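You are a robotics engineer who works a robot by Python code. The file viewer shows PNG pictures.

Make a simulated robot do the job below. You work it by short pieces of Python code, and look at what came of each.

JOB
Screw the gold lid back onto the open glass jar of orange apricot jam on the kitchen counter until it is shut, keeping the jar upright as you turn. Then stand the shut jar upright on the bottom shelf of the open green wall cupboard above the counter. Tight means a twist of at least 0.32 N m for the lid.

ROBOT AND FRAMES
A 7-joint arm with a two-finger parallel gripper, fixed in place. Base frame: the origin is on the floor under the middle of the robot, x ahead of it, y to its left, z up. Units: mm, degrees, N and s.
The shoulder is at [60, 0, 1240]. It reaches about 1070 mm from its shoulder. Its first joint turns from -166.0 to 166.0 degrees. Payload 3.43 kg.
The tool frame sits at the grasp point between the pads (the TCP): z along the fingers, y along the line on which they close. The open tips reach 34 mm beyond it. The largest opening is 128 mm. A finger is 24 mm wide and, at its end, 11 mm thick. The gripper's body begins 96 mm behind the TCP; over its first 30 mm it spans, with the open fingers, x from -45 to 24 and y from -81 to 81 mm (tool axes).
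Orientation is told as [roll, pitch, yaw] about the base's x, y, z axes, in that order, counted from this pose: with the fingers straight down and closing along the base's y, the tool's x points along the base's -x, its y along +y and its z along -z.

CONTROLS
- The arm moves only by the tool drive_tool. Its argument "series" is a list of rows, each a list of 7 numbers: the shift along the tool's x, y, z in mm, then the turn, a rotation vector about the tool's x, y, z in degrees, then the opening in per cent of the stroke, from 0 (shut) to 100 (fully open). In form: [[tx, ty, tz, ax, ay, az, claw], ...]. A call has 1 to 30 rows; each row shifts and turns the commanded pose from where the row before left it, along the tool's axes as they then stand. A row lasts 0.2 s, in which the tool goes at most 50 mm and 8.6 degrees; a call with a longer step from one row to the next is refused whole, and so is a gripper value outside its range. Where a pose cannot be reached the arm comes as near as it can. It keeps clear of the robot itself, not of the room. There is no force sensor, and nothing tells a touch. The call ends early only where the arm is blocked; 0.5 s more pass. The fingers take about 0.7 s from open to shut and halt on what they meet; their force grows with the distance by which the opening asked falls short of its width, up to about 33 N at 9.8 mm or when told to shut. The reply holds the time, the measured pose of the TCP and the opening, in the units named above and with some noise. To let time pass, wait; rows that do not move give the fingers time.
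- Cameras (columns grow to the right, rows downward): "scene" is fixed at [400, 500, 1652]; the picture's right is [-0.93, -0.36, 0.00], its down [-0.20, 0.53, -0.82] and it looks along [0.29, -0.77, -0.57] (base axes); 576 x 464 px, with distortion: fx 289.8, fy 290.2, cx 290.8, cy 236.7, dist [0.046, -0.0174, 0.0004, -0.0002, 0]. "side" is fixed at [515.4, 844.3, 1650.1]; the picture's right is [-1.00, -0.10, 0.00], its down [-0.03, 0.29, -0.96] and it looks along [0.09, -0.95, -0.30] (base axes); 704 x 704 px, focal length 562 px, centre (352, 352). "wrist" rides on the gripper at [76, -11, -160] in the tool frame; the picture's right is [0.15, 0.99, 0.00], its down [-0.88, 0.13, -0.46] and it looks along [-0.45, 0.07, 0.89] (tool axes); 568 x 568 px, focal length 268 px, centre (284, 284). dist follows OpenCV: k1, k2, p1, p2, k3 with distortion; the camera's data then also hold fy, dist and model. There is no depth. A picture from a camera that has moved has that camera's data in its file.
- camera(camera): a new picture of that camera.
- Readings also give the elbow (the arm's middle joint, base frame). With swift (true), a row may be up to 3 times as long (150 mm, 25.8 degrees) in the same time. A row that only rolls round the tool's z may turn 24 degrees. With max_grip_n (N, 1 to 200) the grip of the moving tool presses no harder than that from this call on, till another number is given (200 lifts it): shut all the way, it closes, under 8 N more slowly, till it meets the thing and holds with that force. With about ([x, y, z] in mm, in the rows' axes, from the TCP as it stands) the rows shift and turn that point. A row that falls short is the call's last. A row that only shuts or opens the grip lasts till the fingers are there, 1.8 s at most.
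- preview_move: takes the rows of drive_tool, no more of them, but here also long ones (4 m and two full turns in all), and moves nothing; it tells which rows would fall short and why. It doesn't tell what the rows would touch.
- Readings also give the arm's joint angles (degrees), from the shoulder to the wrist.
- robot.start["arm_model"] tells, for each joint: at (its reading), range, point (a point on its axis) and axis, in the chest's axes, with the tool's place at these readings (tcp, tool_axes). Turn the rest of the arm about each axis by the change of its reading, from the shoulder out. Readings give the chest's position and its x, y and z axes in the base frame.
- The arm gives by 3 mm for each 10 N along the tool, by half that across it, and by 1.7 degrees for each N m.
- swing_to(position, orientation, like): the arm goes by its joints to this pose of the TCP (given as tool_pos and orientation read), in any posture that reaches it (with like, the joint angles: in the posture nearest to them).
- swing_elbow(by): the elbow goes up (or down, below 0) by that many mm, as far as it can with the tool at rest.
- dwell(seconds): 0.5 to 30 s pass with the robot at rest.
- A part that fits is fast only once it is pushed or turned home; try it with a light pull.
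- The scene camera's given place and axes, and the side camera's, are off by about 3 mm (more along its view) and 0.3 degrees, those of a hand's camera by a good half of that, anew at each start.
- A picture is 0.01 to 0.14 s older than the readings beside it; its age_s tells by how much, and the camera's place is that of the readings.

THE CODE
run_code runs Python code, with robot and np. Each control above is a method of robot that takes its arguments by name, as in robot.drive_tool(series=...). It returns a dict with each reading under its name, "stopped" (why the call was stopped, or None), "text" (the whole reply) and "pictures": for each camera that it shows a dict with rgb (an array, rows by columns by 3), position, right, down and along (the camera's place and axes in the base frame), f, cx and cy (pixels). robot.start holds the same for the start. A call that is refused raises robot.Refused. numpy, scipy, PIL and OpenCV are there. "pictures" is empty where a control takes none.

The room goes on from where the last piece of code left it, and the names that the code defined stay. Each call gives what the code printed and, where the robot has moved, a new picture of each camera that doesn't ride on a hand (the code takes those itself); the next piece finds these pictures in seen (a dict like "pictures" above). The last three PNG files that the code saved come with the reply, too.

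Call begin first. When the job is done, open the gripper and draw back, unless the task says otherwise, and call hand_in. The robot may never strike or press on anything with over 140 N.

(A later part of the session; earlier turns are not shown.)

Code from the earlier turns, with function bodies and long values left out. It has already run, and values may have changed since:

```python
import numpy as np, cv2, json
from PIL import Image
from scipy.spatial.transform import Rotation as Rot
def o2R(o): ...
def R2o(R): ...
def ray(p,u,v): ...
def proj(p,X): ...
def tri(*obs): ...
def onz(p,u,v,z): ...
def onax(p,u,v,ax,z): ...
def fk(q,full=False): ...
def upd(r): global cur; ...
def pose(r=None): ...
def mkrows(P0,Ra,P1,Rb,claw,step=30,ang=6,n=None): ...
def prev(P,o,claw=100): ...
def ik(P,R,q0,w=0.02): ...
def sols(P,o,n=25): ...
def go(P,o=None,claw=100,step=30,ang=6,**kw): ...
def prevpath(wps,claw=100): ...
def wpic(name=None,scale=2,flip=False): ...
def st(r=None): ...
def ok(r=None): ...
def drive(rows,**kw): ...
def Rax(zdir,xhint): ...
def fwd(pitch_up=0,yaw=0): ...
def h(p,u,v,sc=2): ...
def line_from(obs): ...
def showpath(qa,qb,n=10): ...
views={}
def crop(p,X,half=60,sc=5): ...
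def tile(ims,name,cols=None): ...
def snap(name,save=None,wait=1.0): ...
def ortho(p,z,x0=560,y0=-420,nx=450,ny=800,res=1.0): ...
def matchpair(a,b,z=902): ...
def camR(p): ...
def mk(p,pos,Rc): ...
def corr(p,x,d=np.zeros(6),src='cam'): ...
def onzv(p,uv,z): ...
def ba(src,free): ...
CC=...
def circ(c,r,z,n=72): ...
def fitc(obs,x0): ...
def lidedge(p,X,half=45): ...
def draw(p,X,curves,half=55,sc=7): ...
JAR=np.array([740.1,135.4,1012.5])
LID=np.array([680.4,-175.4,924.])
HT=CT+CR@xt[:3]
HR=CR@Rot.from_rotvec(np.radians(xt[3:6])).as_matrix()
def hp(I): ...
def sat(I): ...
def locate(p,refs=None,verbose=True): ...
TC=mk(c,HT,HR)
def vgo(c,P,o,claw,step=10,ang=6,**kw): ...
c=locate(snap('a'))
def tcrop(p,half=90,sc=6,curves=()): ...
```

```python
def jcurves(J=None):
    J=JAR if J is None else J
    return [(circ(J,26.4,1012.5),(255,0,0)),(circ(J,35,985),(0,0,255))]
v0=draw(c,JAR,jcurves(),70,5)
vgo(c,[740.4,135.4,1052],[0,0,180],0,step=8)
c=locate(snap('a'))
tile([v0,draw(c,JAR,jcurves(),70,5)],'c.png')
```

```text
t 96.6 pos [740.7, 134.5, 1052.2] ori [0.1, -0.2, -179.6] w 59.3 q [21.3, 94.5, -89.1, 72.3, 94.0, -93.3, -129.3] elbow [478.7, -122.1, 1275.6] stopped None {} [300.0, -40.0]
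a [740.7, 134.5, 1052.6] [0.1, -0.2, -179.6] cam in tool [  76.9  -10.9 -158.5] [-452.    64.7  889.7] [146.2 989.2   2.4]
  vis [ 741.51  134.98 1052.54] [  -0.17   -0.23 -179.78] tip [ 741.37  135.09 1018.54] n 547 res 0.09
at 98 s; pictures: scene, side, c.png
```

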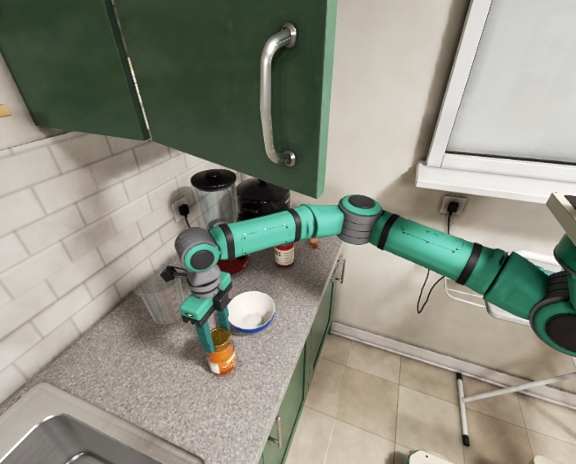

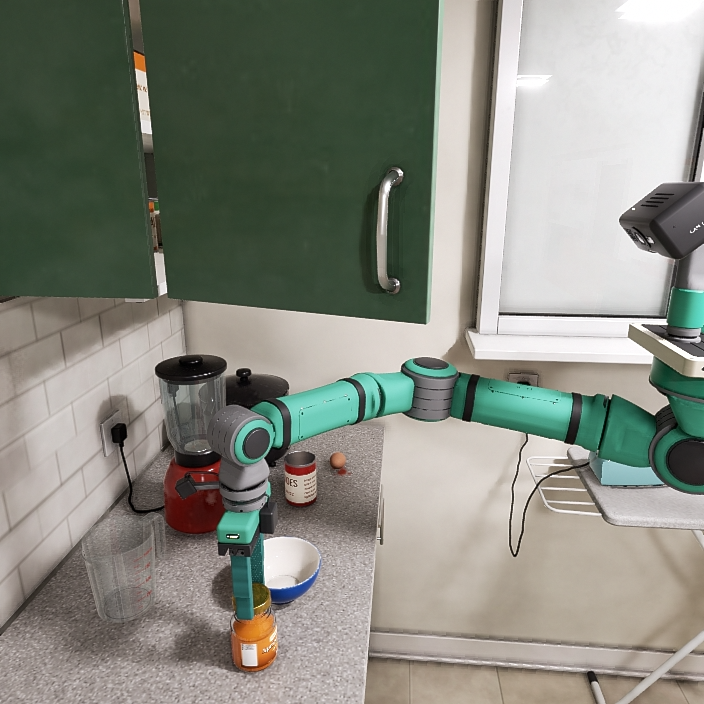

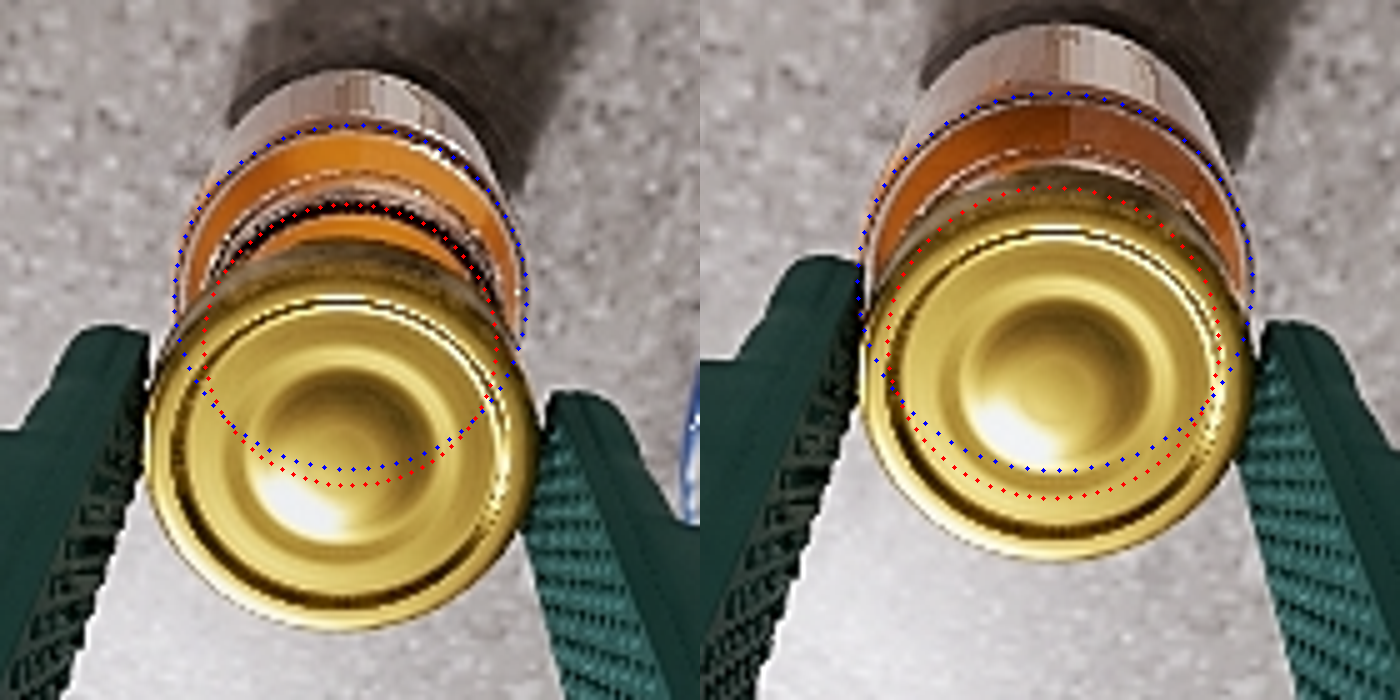

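```python
def step(dw=(0,0,0),rz=0,claw=0,n=1,wait=0.6,name='a',**kw):
    global c
    R=c['Rv'];d=R.T@np.array(dw,float)
    rows=[];Rk=np.eye(3)
    for i in range(n):
        dd=Rk.T@d/n;rows.append([*map(float,dd),0,0,rz/n,claw]);Rk=Rk@Rot.from_rotvec([0,0,np.radians(rz/n)]).as_matrix()
    r=drive(rows,**kw)
    r2=upd(robot.dwell(seconds=wait));p=dict(robot.camera(camera='wrist')['pictures']['wrist']);p['P'],p['R']=pose(r2);views[name]=p
    print('read',r2['tool_pos'],r2['orientation'],'w',r2['gripper_width'],'q7',r2['joint angles'][6],'elb',r2['elbow'],r['stopped'])
    c=locate(p);return c
step((-0.8,0.3,-2))
for i in range(3): step((0,0,-2))
tile([draw(c,JAR,jcurves(),70,5),tcrop(views['a'],70,5)],'c.png')
```

```text
read [740.1, 133.4, 1049.8] [0.1, -0.2, -179.6] w 59.3 q7 -129.0 elb [477.1, -123.7, 1275.8] None
  vis [ 740.15  135.09 1050.44] [  -0.17   -0.23 -179.78] tip [ 740.01  135.19 1016.44] n 547 res 0.08
read [740.1, 135.3, 1048.7] [0.1, -0.1, -179.6] w 59.3 q7 -128.9 elb [479.0, -123.9, 1276.2] None
  vis [ 739.89  134.79 1048.23] [  -0.16   -0.14 -179.8 ] tip [ 739.8   134.88 1014.23] n 544 res 0.09
read [739.1, 135.4, 1046.3] [0.1, -0.1, -179.6] w 59.3 q7 -128.8 elb [476.4, -120.1, 1271.0] None
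  vis [ 739.64  135.03 1045.62] [  -0.17   -0.12 -179.8 ] tip [ 739.57  135.13 1011.62] n 539 res 0.08
read [738.8, 135.5, 1043.2] [0.1, -0.1, -179.6] w 59.3 q7 -128.8 elb [478.8, -121.3, 1271.5] None
  vis [ 739.5   135.34 1043.56] [  -0.15   -0.15 -179.78] tip [ 739.41  135.43 1009.56] n 535 res 0.08
at 103 s; pictures: scene, side, c.png
```

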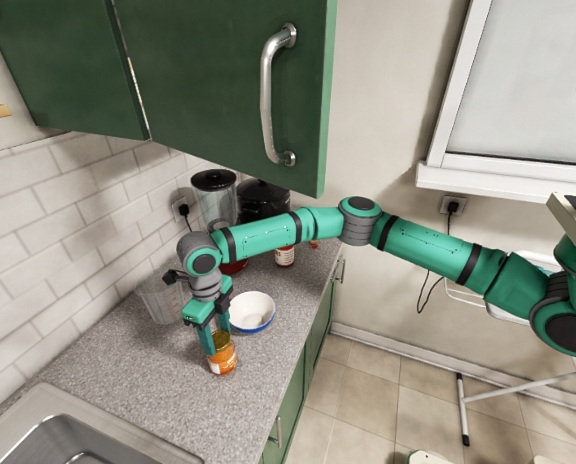

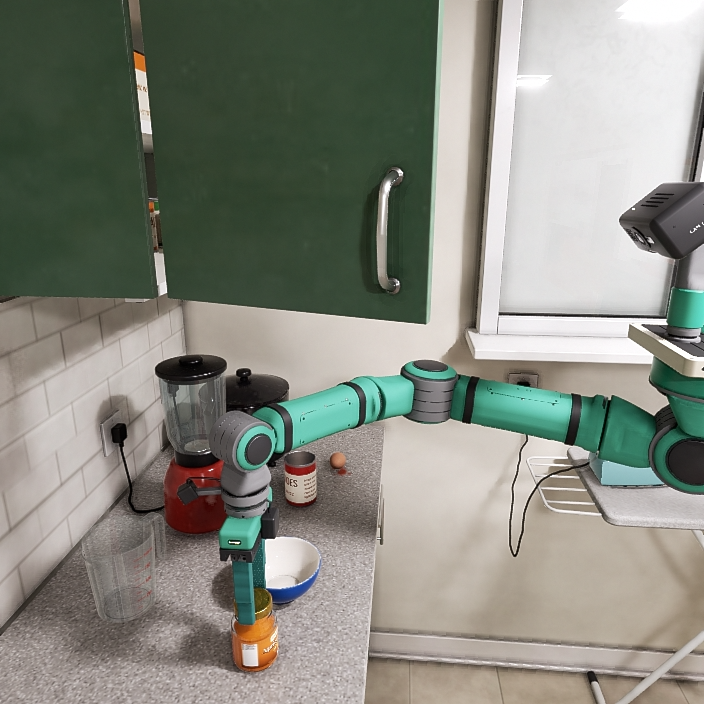

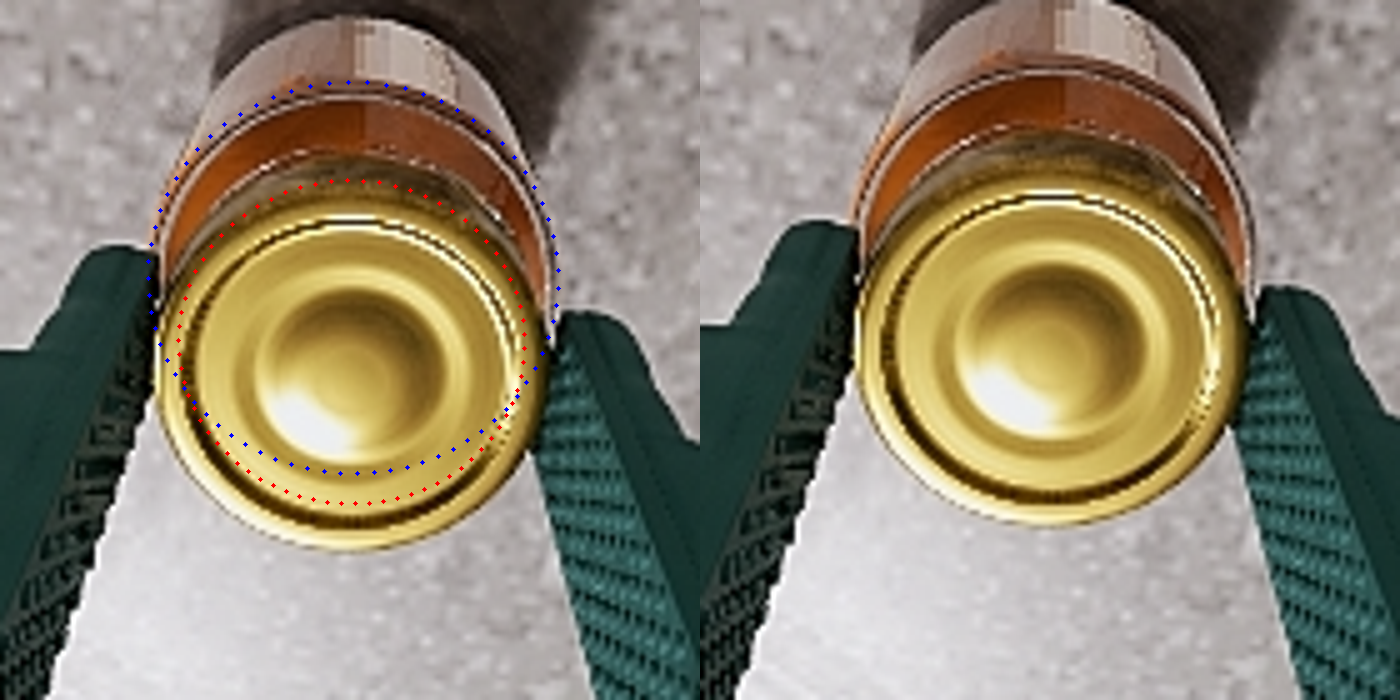

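```python
zc=c['Pv'][2]
for i in range(5):
    step((0.15,0,-1.5));zc-=1.5
    print('   cmd',round(zc,2),'lag',round(c['Pv'][2]-zc,2))
    if c['Pv'][2]-zc>1.5: break
tile([draw(c,JAR,jcurves(),70,5),tcrop(views['a'],70,5)],'c.png')
```

```text
read [738.2, 134.8, 1043.3] [0.2, -0.2, -179.6] w 59.3 q7 -128.7 elb [476.3, -121.1, 1272.7] None
  vis [ 739.06  135.83 1042.71] [  -0.08   -0.19 -179.79] tip [ 738.94  135.87 1008.71] n 530 res 0.08
   cmd 1042.06 lag 0.64
read [738.2, 134.8, 1043.3] [0.1, -0.2, -179.6] w 59.3 q7 -128.8 elb [476.5, -123.2, 1271.0] None
  vis [ 739.01  135.73 1042.67] [  -0.19   -0.18 -179.79] tip [ 738.9   135.85 1008.67] n 527 res 0.08
   cmd 1040.56 lag 2.11
at 105 s; pictures: scene, side, c.png
```

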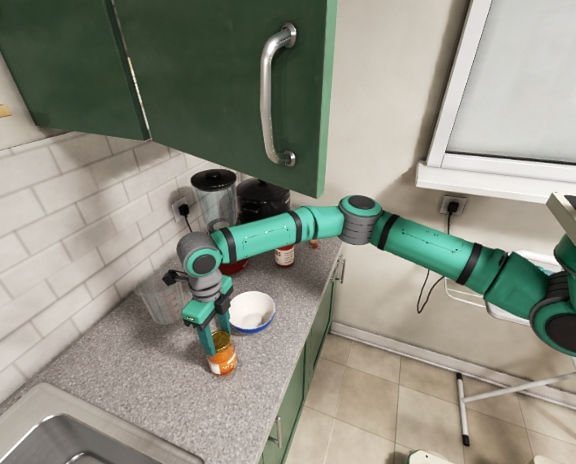

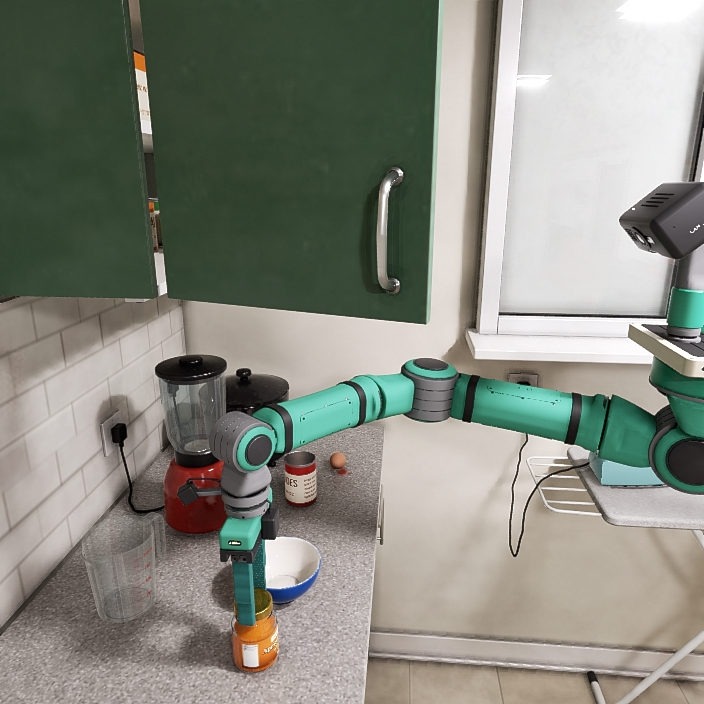

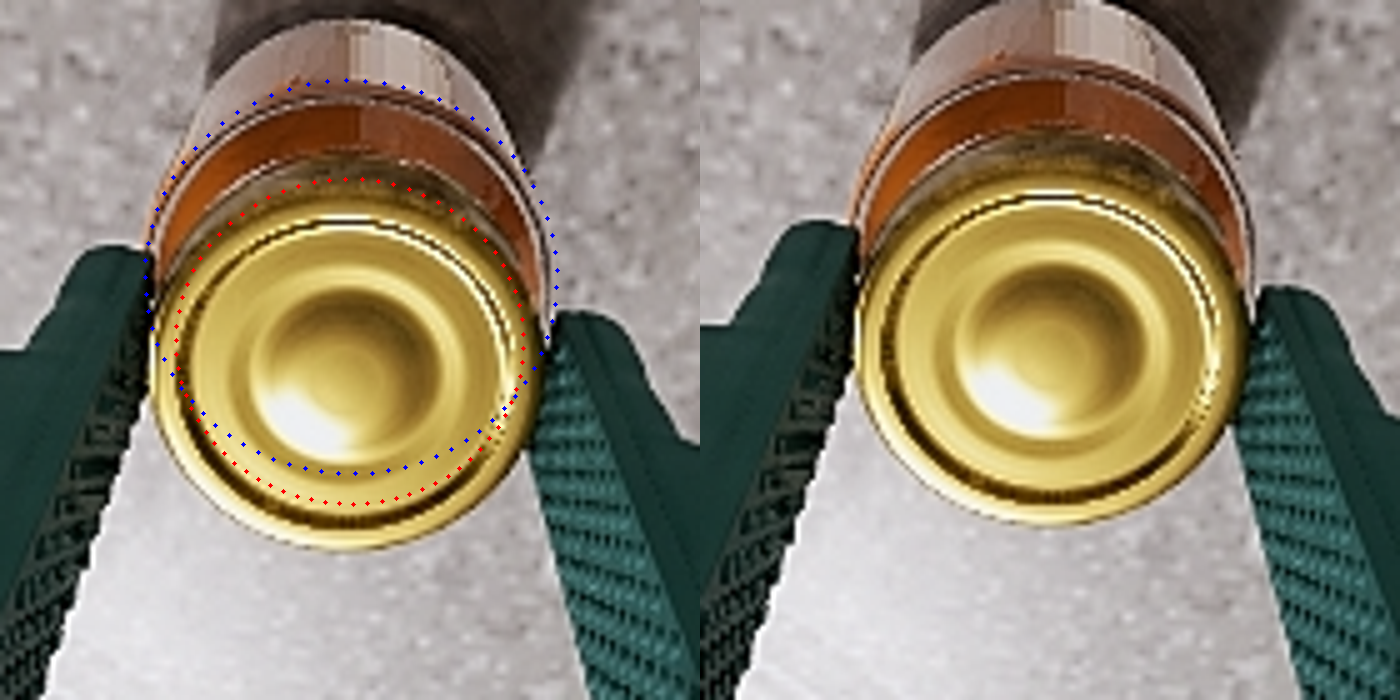

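```python
def sidecrop(sc=4):
    p=robot.camera(camera='side')['pictures']['side']
    return Image.fromarray(p['rgb']).crop((220,580,290,680)).resize((70*sc,100*sc),Image.BICUBIC)
strip=[sidecrop()];turn=0
for i in range(4):
    step((0,0,-0.3),rz=30,n=5,about=[-0.4,0,0]);zc-=0.3;turn+=30
    print('   turn',turn,'cmd',round(zc,2),'lag',round(c['Pv'][2]-zc,2))
    strip.append(sidecrop())
    if not ok(): break
tile(strip,'s.png')
tile([draw(c,JAR,jcurves(),70,5),tcrop(views['a'],70,5)],'c.png')
```

```text
read [739.7, 136.2, 1042.8] [0.3, -0.2, 150.1] w 59.3 q7 -98.7 elb [478.0, -122.5, 1272.8] None
  vis [ 739.79  135.78 1042.32] [ -0.09  -0.13 150.  ] tip [ 739.75  135.86 1008.32] n 463 res 0.09
   turn 30 cmd 1040.26 lag 2.06
read [739.2, 134.3, 1042.2] [0.0, 0.0, 120.1] w 59.3 q7 -68.8 elb [475.8, -123.5, 1277.4] None
  vis [ 740.26  133.86 1042.16] [ -0.11  -0.12 120.02] tip [ 740.28  133.95 1008.16] n 484 res 0.08
   turn 60 cmd 1039.96 lag 2.19
read [738.4, 134.5, 1042.1] [0.1, 0.1, 90.2] w 59.3 q7 -38.7 elb [478.0, -122.7, 1282.9] None
  vis [ 738.44  134.5  1041.89] [-0.05 -0.08 90.16] tip [ 738.47  134.55 1007.89] n 491 res 0.05
   turn 90 cmd 1039.66 lag 2.23
read [737.1, 134.8, 1041.7] [0.0, 0.0, 60.2] w 59.3 q7 -8.7 elb [476.6, -125.4, 1284.9] None
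  vis [ 738.19  135.04 1041.65] [ 0.17 -0.14 60.11] tip [ 738.14  135.17 1007.65] n 369 res 0.06
   turn 120 cmd 1039.36 lag 2.28
at 113 s; pictures: scene, side, s.png, c.png
```

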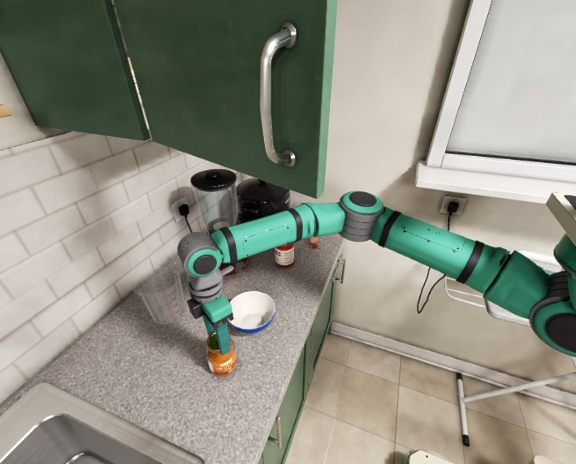

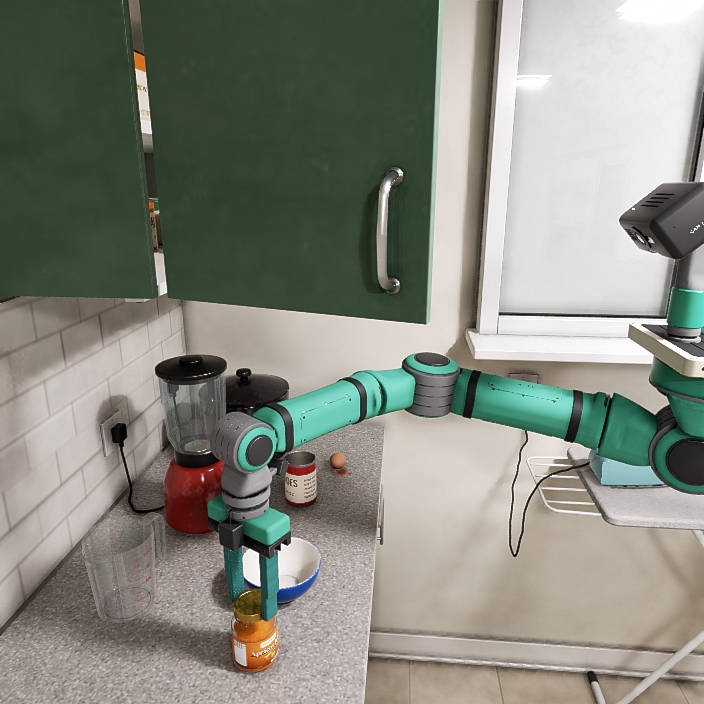

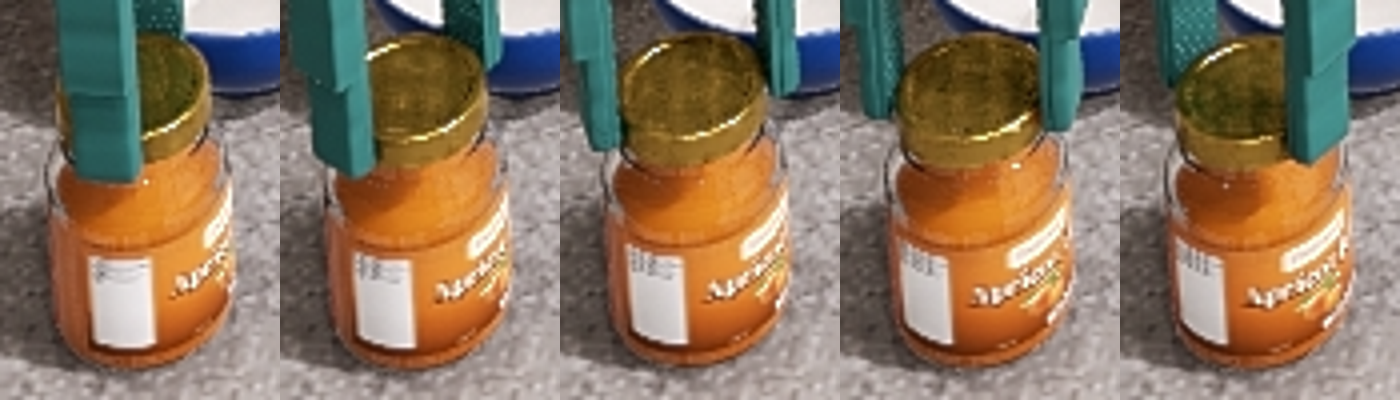

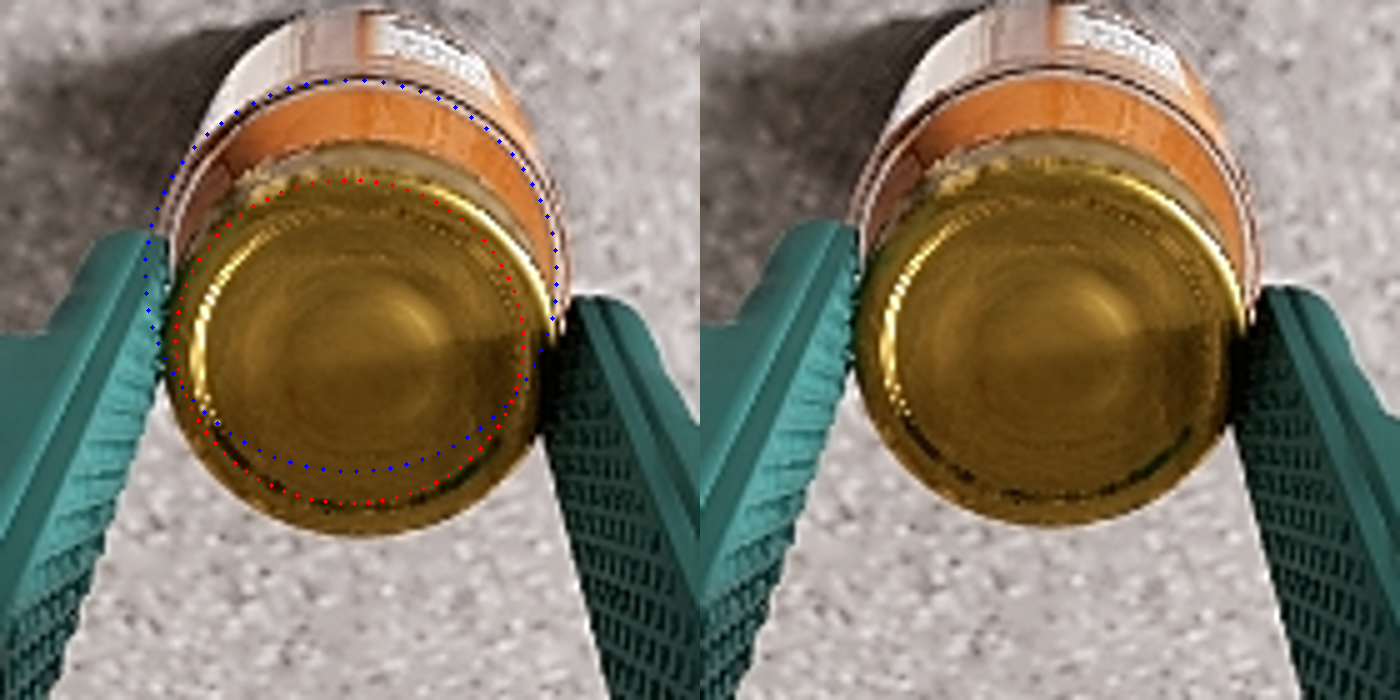

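```python
SOFF=None
def unwrap(p,J,r=35,z0=922,z1=972,off=(0,0)):
    th=np.radians(np.arange(0,181,1.0));zs=np.arange(z1,z0,-1.0)
    T,Z=np.meshgrid(th,zs)
    pts=np.stack([J[0]+r*np.cos(T).ravel(),J[1]+r*np.sin(T).ravel(),Z.ravel()],1)
    uv=(proj(p,pts)+off).reshape(len(zs),len(th),2).astype(np.float32)
    return cv2.remap(p['rgb'],uv[...,0],uv[...,1],cv2.INTER_CUBIC)
p=robot.camera(camera='side')['pictures']['side']
im=draw(p,[738,135,965],[(circ([738.2,135],35,915),(255,0,0)),(circ([738.2,135],35,975),(0,0,255)),(circ([738.2,135],29.5,1019),(0,255,0))],55,7);im.save('c.png')
sides=[(p,c['Pv'].copy())];strip=[sidecrop()]
step((0,0,-2.3));zc-=2.3
for i in range(4):
    step((0,0,-0.25),rz=30,n=5,about=[-0.4,0,0]);zc-=0.25;turn+=30
    print('   turn',turn,'cmd',round(zc,2),'lag',round(c['Pv'][2]-zc,2))
    strip.append(sidecrop());sides.append((robot.camera(camera='side')['pictures']['side'],c['Pv'].copy()))
    if not ok(): break
tile(strip,'s.png')
tile([draw(c,JAR,jcurves(),70,5),tcrop(views['a'],70,5)],'c2.png')
```

```text
read [737.0, 134.9, 1041.7] [-0.1, 0.0, 60.1] w 59.3 q7 -8.6 elb [476.6, -125.4, 1284.9] None
  vis [ 738.2   135.18 1041.61] [ 0.15 -0.1  60.06] tip [ 738.15  135.28 1007.61] n 388 res 0.07
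read [738.7, 135.3, 1040.1] [0.2, -0.2, 30.4] w 59.3 q7 20.9 elb [475.5, -123.1, 1288.9] None
  vis [ 738.93  135.58 1041.61] [ 0.26 -0.15 30.29] tip [ 738.93  135.76 1007.61] n 435 res 0.05
   turn 150 cmd 1036.81 lag 4.8
read [738.7, 135.4, 1039.9] [0.1, 0.0, 0.1] w 59.3 q7 51.0 elb [474.8, -120.7, 1291.9] None
  vis [ 738.77  135.67 1041.22] [0.18 0.11 0.01] tip [ 738.7   135.77 1007.22] n 577 res 0.05
   turn 180 cmd 1036.56 lag 4.65
read [739.2, 135.7, 1041.3] [0.0, 0.0, -29.9] w 59.3 q7 80.9 elb [476.3, -119.9, 1301.7] None
  vis [ 738.14  136.49 1040.97] [  0.13   0.17 -29.87] tip [ 738.09  136.61 1006.97] n 601 res 0.05
   turn 210 cmd 1036.31 lag 4.65
read [739.4, 136.0, 1040.9] [-0.1, 0.2, -59.9] w 59.3 q7 110.7 elb [476.9, -117.0, 1306.6] None
  vis [ 738.6   136.86 1040.6 ] [ -0.07   0.38 -60.04] tip [ 738.45  137.04 1006.6 ] n 588 res 0.05
   turn 240 cmd 1036.06 lag 4.53
at 122 s; pictures: scene, side, c.png, s.png, c2.png
```

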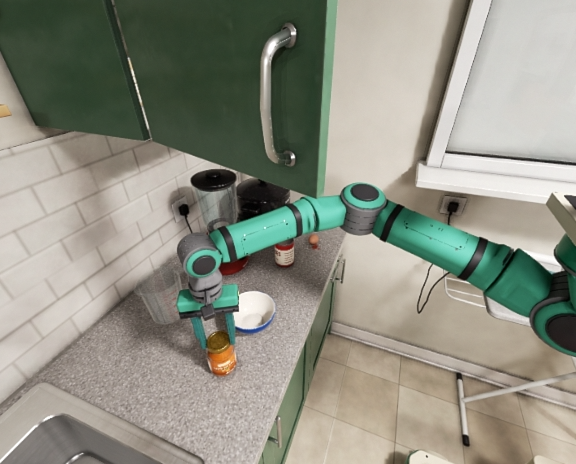

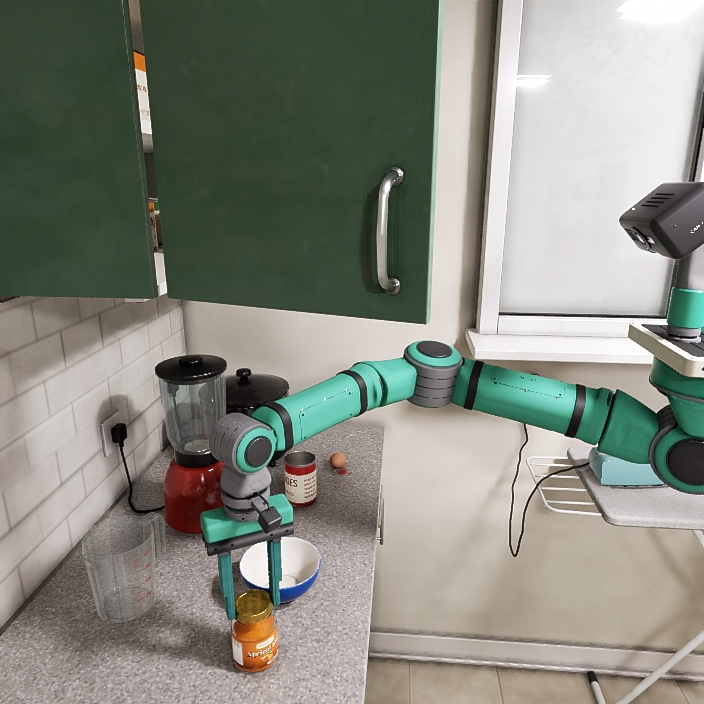

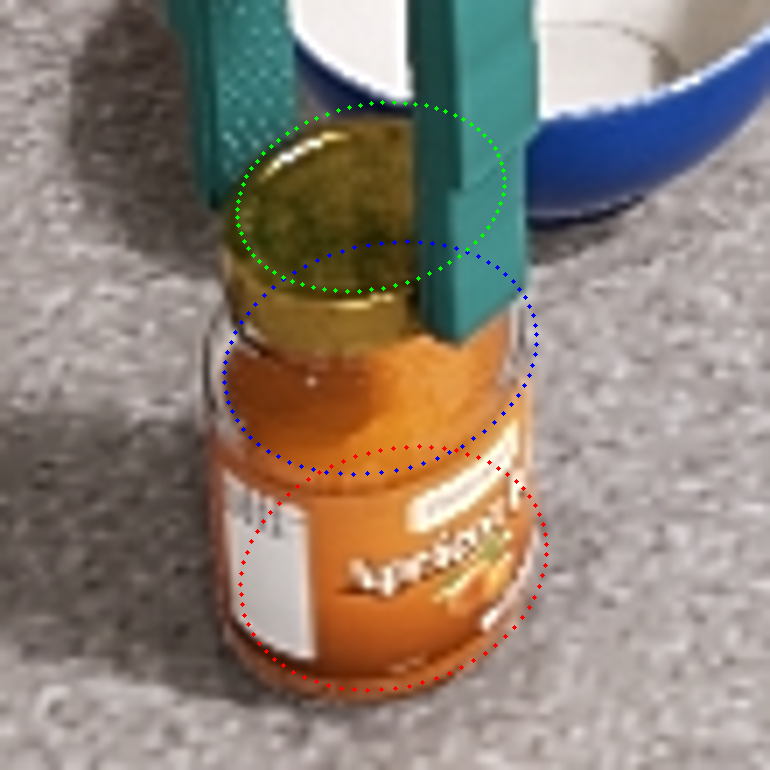

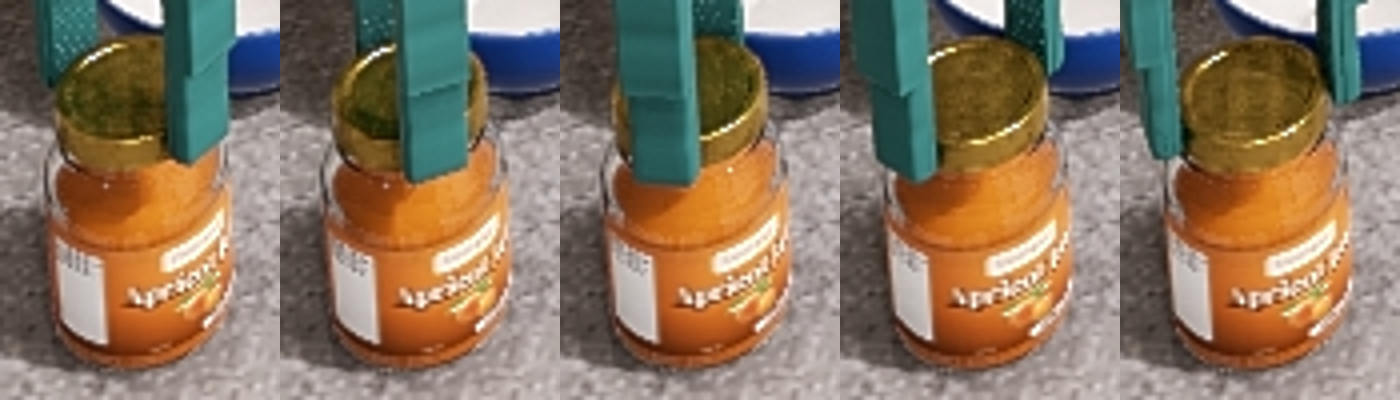

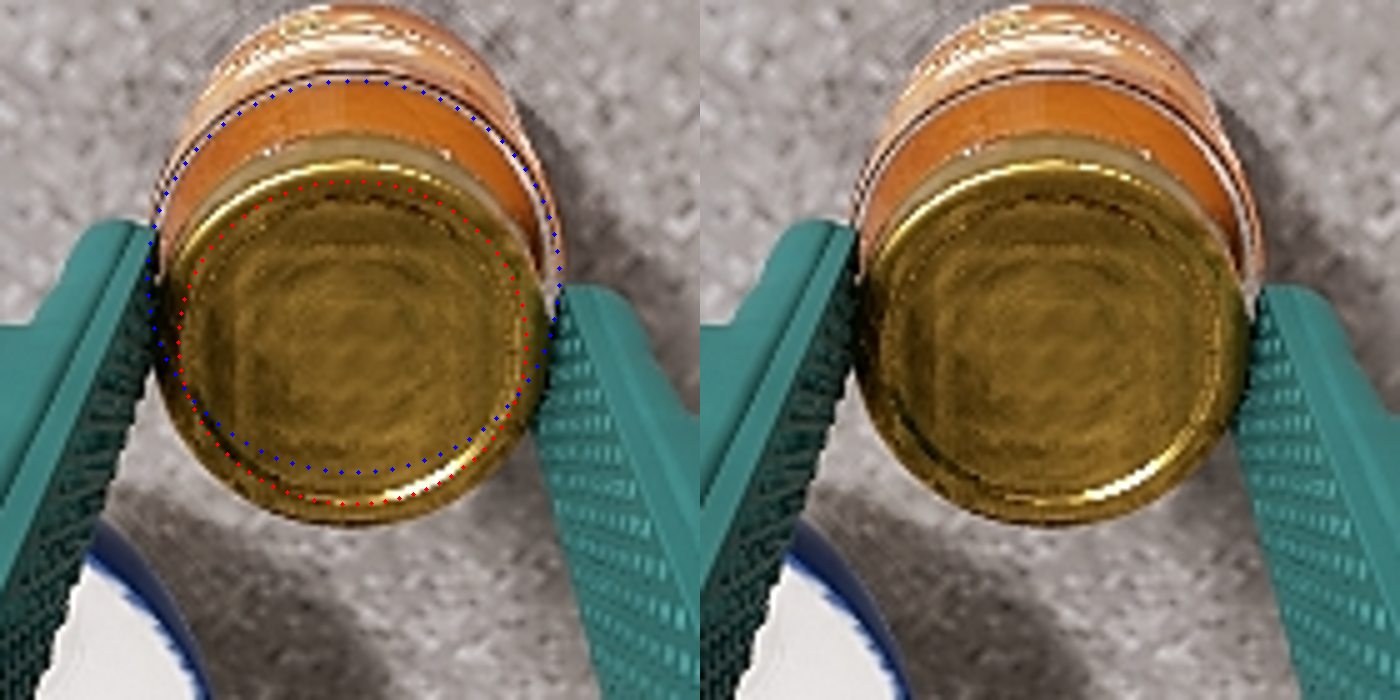

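```python
OFF=np.array([-2.2,1.4])
def jarang(a,b):
    A=cv2.cvtColor(unwrap(a[0],a[1],off=OFF),cv2.COLOR_RGB2GRAY).astype(np.float32)
    B=cv2.cvtColor(unwrap(b[0],b[1],off=OFF),cv2.COLOR_RGB2GRAY).astype(np.float32)
    best=[]
    for sft in range(-60,61):
        i0,i1=max(45,45+sft),min(165,165+sft)
        x=A[:,i0:i1];y=B[:,i0-sft:i1-sft];x=x-x.mean();y=y-y.mean()
        best.append((x*y).sum()/np.sqrt((x*x).sum()*(y*y).sum()))
    best=np.array(best);k=int(np.clip(best.argmax(),1,119))
    return round(float(k-60+0.5*(best[k-1]-best[k+1])/(best[k-1]-2*best[k]+best[k+1])),1),round(float(best[k]),2)
print([jarang(sides[i],sides[i+1]) for i in range(len(sides)-1)])
strip=[sidecrop()]
def tstep(rz,dz,n=None):
    global zc,turn
    y0=R2o(c['Rv'])[2]
    step((0,0,-dz),rz=rz,n=n or max(1,int(abs(rz)/6)),about=[-0.4,0,0]);zc-=dz;turn+=rz
    strip.append(sidecrop());sides.append((robot.camera(camera='side')['pictures']['side'],c['Pv'].copy()))
    print('   turn',turn,'cmd',round(zc,2),'lag',round(c['Pv'][2]-zc,2),'hand turned',round((y0-R2o(c['Rv'])[2]+180)%360-180,2),'jar turned',jarang(sides[-2],sides[-1]))
for i in range(2):
    tstep(20,0.17)
    if not ok(): break
tile(strip,'s.png')
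```

```text
[(4.2, 0.94), (0.6, 0.98), (4.3, 0.96), (-0.7, 0.99)]
read [738.1, 135.6, 1040.0] [0.1, 0.2, -79.7] w 59.3 q7 130.6 elb [473.8, -120.4, 1312.5] None
  vis [ 738.67  136.83 1040.28] [  0.05   0.5  -79.96] tip [ 738.65  137.13 1006.28] n 607 res 0.04
   turn 260 cmd 1035.89 lag 4.38 hand turned 19.92 jar turned (0.1, 1.0)
read [740.0, 136.3, 1039.9] [-0.3, 0.4, -99.8] w 59.3 q7 150.0 elb [472.2, -115.2, 1317.5] None
  vis [ 739.36  136.95 1040.  ] [ -0.29   0.62 -99.79] tip [ 739.25  137.34 1006.  ] n 669 res 0.04
   turn 280 cmd 1035.72 lag 4.27 hand turned 19.83 jar turned (0.2, 0.97)
at 125 s; pictures: scene, side, s.png
```

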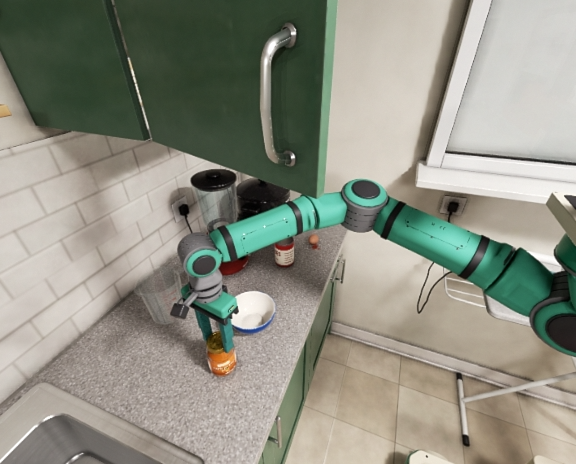

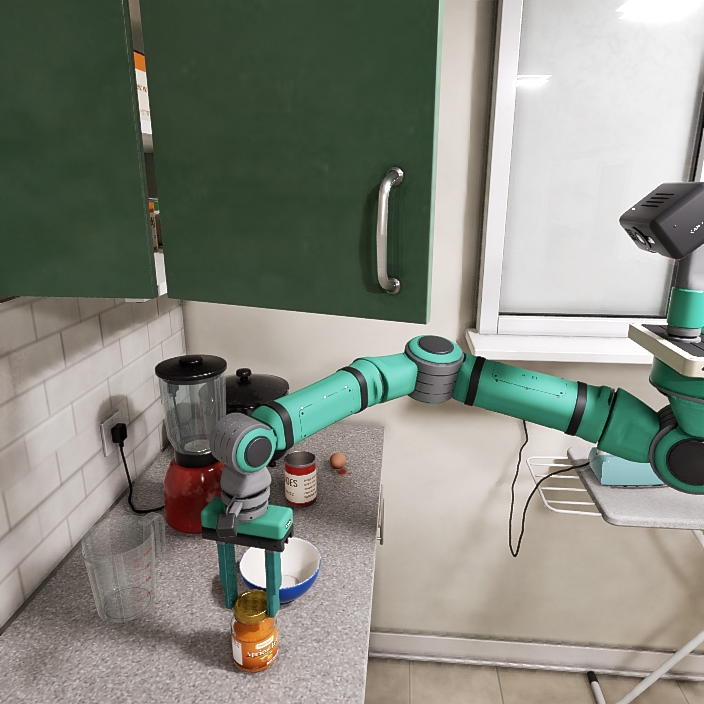

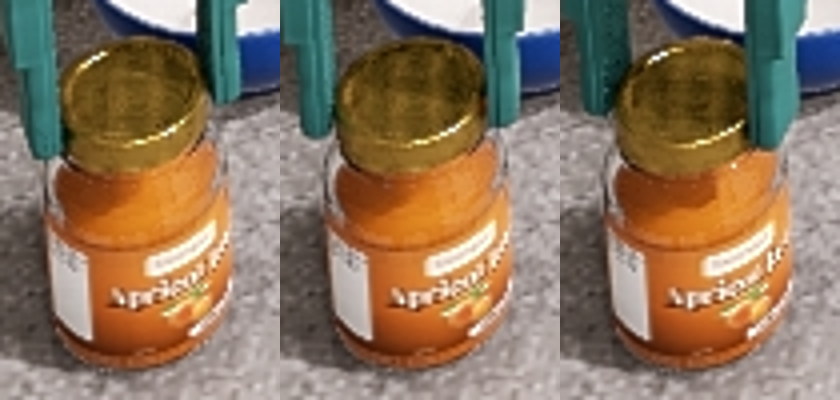

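```python
step((0,0,4.2))
drive([[0,0,0,0,0,0,68]]);st()
drive([[0,0,0,0,0,-12,68]]*22);st()
c=locate(snap('a'))
lz=1017.8
e=lidedge(c,[738.6,136.5,lz],42)
tile([draw(c,[738.6,136.5,lz],[(circ([738.8,136.8],30,lz-14),(255,0,0)),(circ([738.8,136.8],29,lz),(0,0,255))],70,7)],'c.png')
```

```text
read [739.5, 135.7, 1040.0] [0.0, 0.4, -99.8] w 59.3 q7 150.2 elb [472.7, -119.0, 1317.4] None
  vis [ 738.88  136.37 1040.12] [ -0.14   0.63 -99.8 ] tip [ 738.86  136.75 1006.12] n 674 res 0.05
t 126.6 pos [738.8, 135.6, 1039.2] ori [-0.2, -0.3, -100.3] w 87.1 q [20.9, 101.1, -100.7, 73.2, 103.6, -84.4, 150.6] elbow [472.9, -114.6, 1315.5] stopped None {} [20.0, -320.0]
t 131.4 pos [739.1, 135.7, 1038.7] ori [0.2, 0.3, 164.3] w 87.1 q [21.7, 94.1, -90.2, 73.6, 93.5, -91.9, -112.4] elbow [477.1, -124.6, 1272.4] stopped None {} [290.0, -60.0]
a [737.8, 136.1, 1039.0] [0.1, 0.3, 164.0] cam in tool [  76.9  -11.1 -159.7] [-451.    68.5  890. ] [146.6 989.2  -1.8]
  vis [ 739.35  135.86 1039.23] [ -0.15   0.18 163.82] tip [ 739.48  135.92 1005.23] n 519 res 0.1
at 132 s; pictures: scene, side, c.png
```

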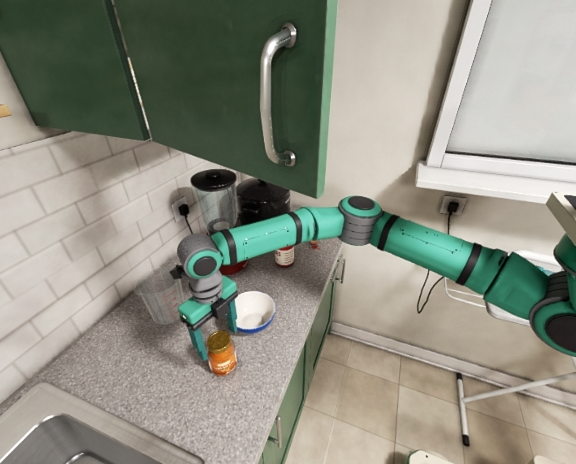

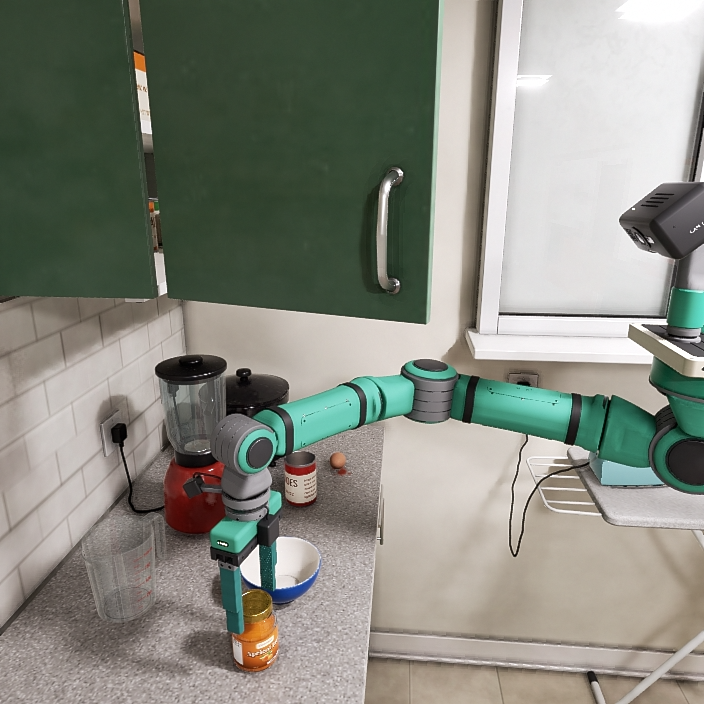

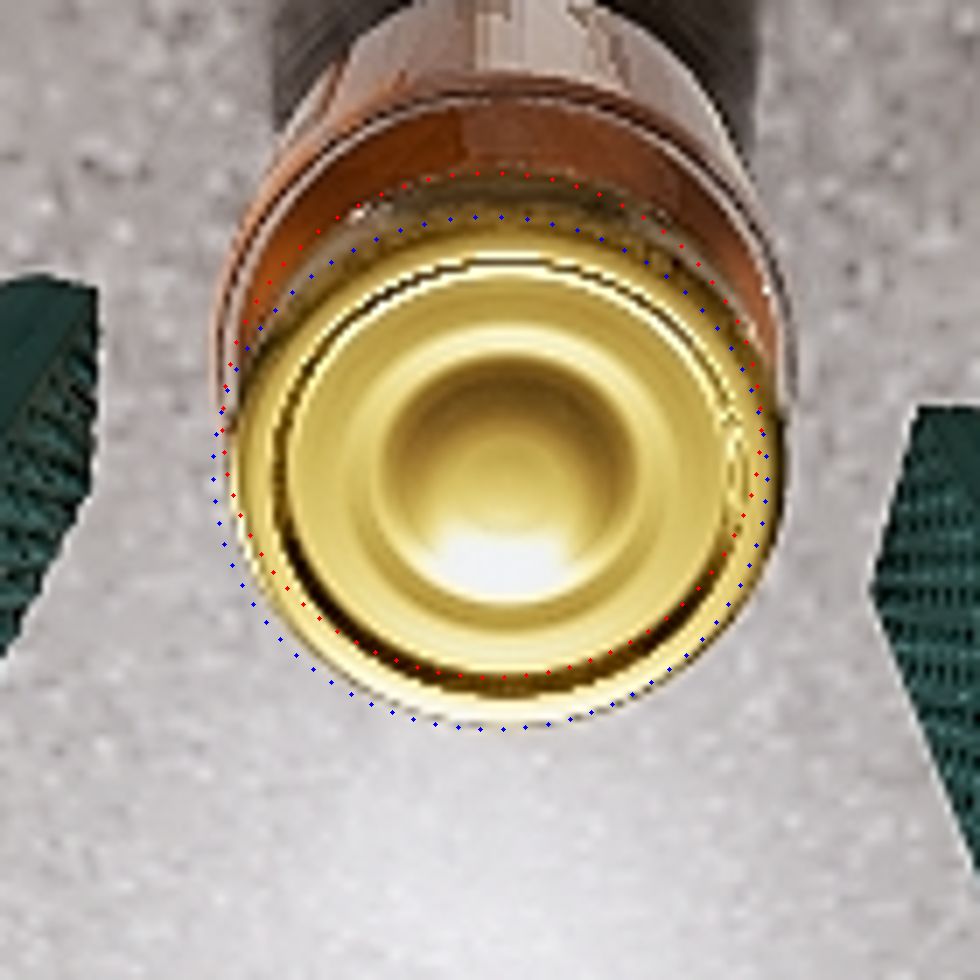

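```python
step((-0.7,-0.6,0),claw=56)
z_free=c['Pv'][2]
drive([[0,0,0,0,0,0,50]]+[[0,0,0,0,0,0,48]]*2+[[0,0,0,0,0,0,0]]);st()
c=locate(snap('g1'));zc=z_free
def tstep(rz,dz,n=None):
    global zc,turn
    y0=R2o(c['Rv'])[2]
    step((0,0,-dz),rz=rz,n=n or max(1,int(abs(rz)/6)));zc-=dz;turn+=rz
    strip.append(sidecrop());sides.append((robot.camera(camera='side')['pictures']['side'],c['Pv'].copy()))
    print('   turn',turn,'cmd',round(zc,2),'lag',round(c['Pv'][2]-zc,2),'hand turned',round((y0-R2o(c['Rv'])[2]+180)%360-180,2),'jar turned',jarang(sides[-2],sides[-1]))
strip=[]
tstep(0,5,n=2)
for i in range(4):
    tstep(20,0.2)
    if not ok() or jarang(sides[-2],sides[-1])[0]>10: break
tile(strip,'s.png')
tile([tcrop(views['g1'],70,5),tcrop(views['a'],70,5)],'c2.png')
```

```text
read [738.0, 135.6, 1039.0] [0.4, -0.1, 164.1] w 71.3 q7 -112.4 elb [479.3, -120.3, 1270.3] None
  vis [ 739.45  135.42 1039.15] [  0.08  -0.12 163.83] tip [ 739.37  135.4  1005.15] n 505 res 0.09
t 135.5 pos [736.7, 135.3, 1038.3] ori [0.3, 0.4, 163.9] w 59.8 q [21.8, 94.0, -90.2, 73.8, 93.4, -91.9, -111.9] elbow [475.8, -122.6, 1267.4] stopped None {} [290.0, -60.0]
g1 [736.6, 135.4, 1038.4] [0.3, 0.4, 163.9] cam in tool [  77.9  -10.3 -160.3] [-451.5   65.5  889.9] [147.7 989.    2.2]
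  vis [ 738.5   135.21 1039.24] [ -0.08   0.26 163.79] tip [ 738.66  135.22 1005.24] n 509 res 0.1
read [736.8, 135.4, 1038.3] [0.3, 0.3, 163.9] w 59.8 q7 -112.0 elb [478.3, -121.7, 1270.6] None
  vis [ 738.64  135.21 1039.26] [ -0.06   0.21 163.8 ] tip [ 738.77  135.21 1005.26] n 493 res 0.09
   turn 280 cmd 1034.15 lag 5.1 hand turned -0.0 jar turned (0.9, 0.92)
read [736.4, 135.6, 1038.3] [0.3, 0.2, 144.3] w 59.7 q7 -92.4 elb [479.1, -120.1, 1271.5] None
  vis [ 738.05  135.43 1039.1 ] [ -0.07   0.13 144.16] tip [ 738.14  135.42 1005.1 ] n 437 res 0.1
   turn 300 cmd 1033.95 lag 5.15 hand turned 19.63 jar turned (13.8, 0.96)
at 139 s; pictures: scene, side, s.png, c2.png
```

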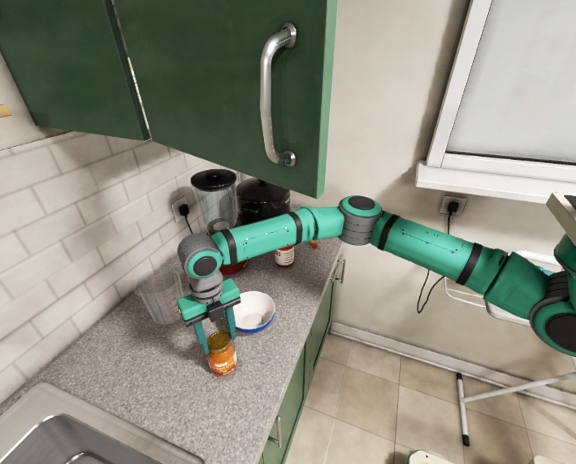

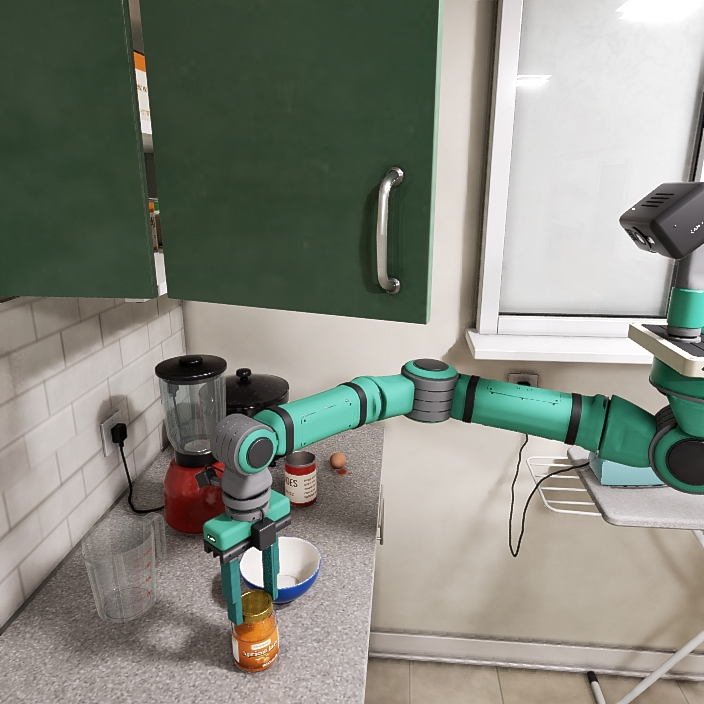

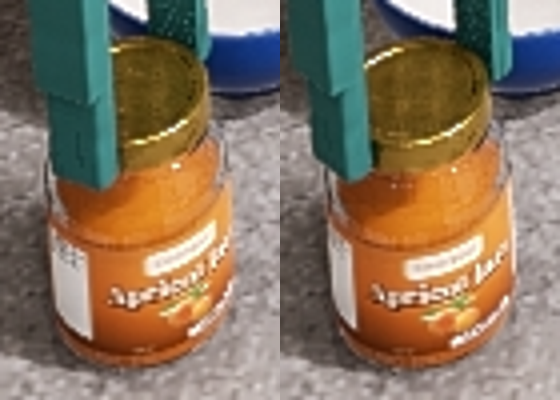

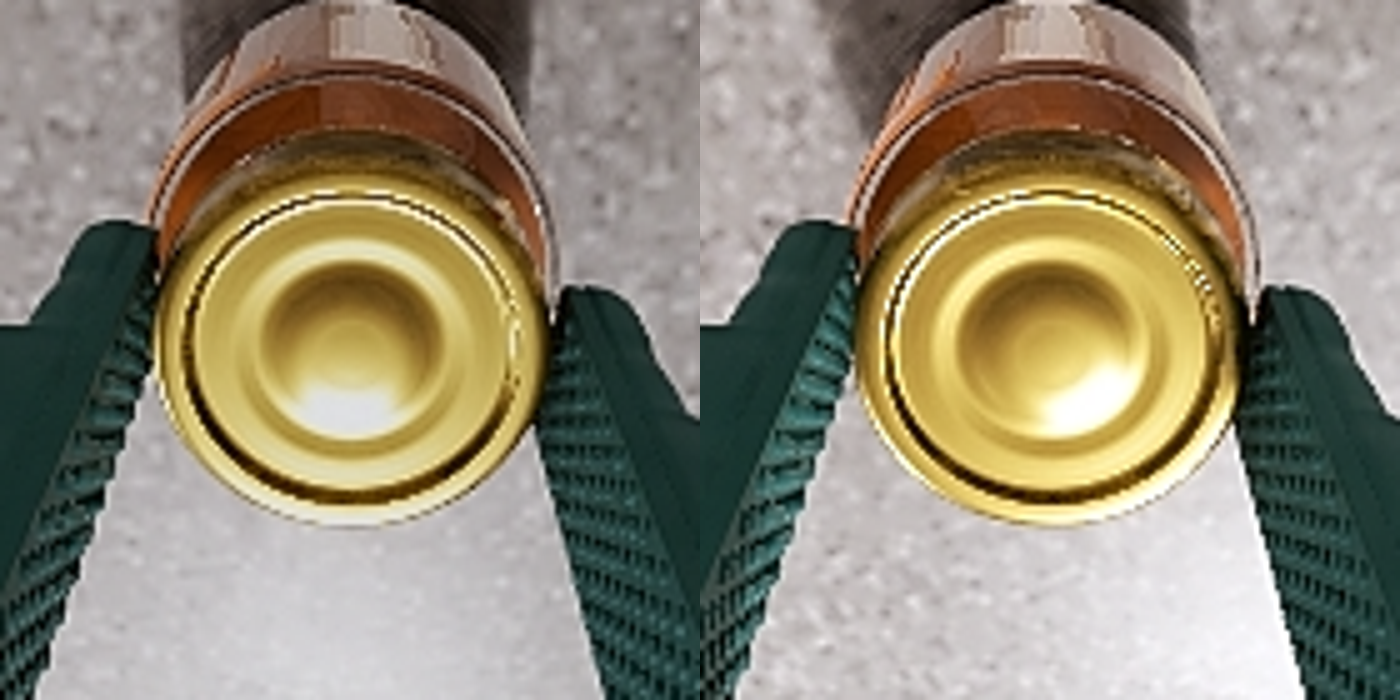

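```python
ycmd=163.8-20
def tq(rz,dz,n=None):
    global ycmd
    tstep(rz,dz,n);ycmd-=rz
    lag=(R2o(c['Rv'])[2]-ycmd+180)%360-180
    print('   yaw lag',round(lag,2),'-> Nm',round(lag/1.7,2),' F',round((c['Pv'][2]-zc)/0.3,1))
strip=[]
tq(0,4,2)
tq(10,0.1,3)
tq(10,0.1,3)
tile(strip,'s.png')
tile([tcrop(views['g1'],70,5),tcrop(views['a'],70,5)],'c2.png')
```

```text
read [736.4, 135.5, 1038.3] [0.1, 0.1, 144.2] w 59.7 q7 -92.4 elb [478.4, -121.7, 1270.9] None
  vis [ 738.15  135.33 1039.19] [ -0.19   0.05 144.13] tip [ 738.24  135.41 1005.19] n 456 res 0.1
   turn 300 cmd 1029.95 lag 9.23 hand turned 0.03 jar turned (-0.0, 1.0)
   yaw lag 0.33 -> Nm 0.2  F 30.8
read [736.9, 135.2, 1038.7] [0.0, 0.2, 134.5] w 59.7 q7 -82.7 elb [476.5, -122.5, 1271.1] None
  vis [ 738.26  135.81 1039.13] [ -0.18   0.04 134.37] tip [ 738.36  135.87 1005.13] n 478 res 0.09
   turn 310 cmd 1029.85 lag 9.28 hand turned 9.76 jar turned (8.5, 0.96)
   yaw lag 0.57 -> Nm 0.34  F 30.9
read [737.4, 135.0, 1038.7] [-0.1, 0.2, 124.5] w 59.7 q7 -72.6 elb [478.7, -123.5, 1272.2] None
  vis [ 738.65  135.71 1039.2 ] [ -0.12   0.14 124.23] tip [ 738.75  135.68 1005.2 ] n 492 res 0.1
   turn 320 cmd 1029.75 lag 9.45 hand turned 10.14 jar turned (9.9, 0.95)
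   yaw lag 0.43 -> Nm 0.25  F 31.5
at 143 s; pictures: scene, side, s.png, c2.png
```

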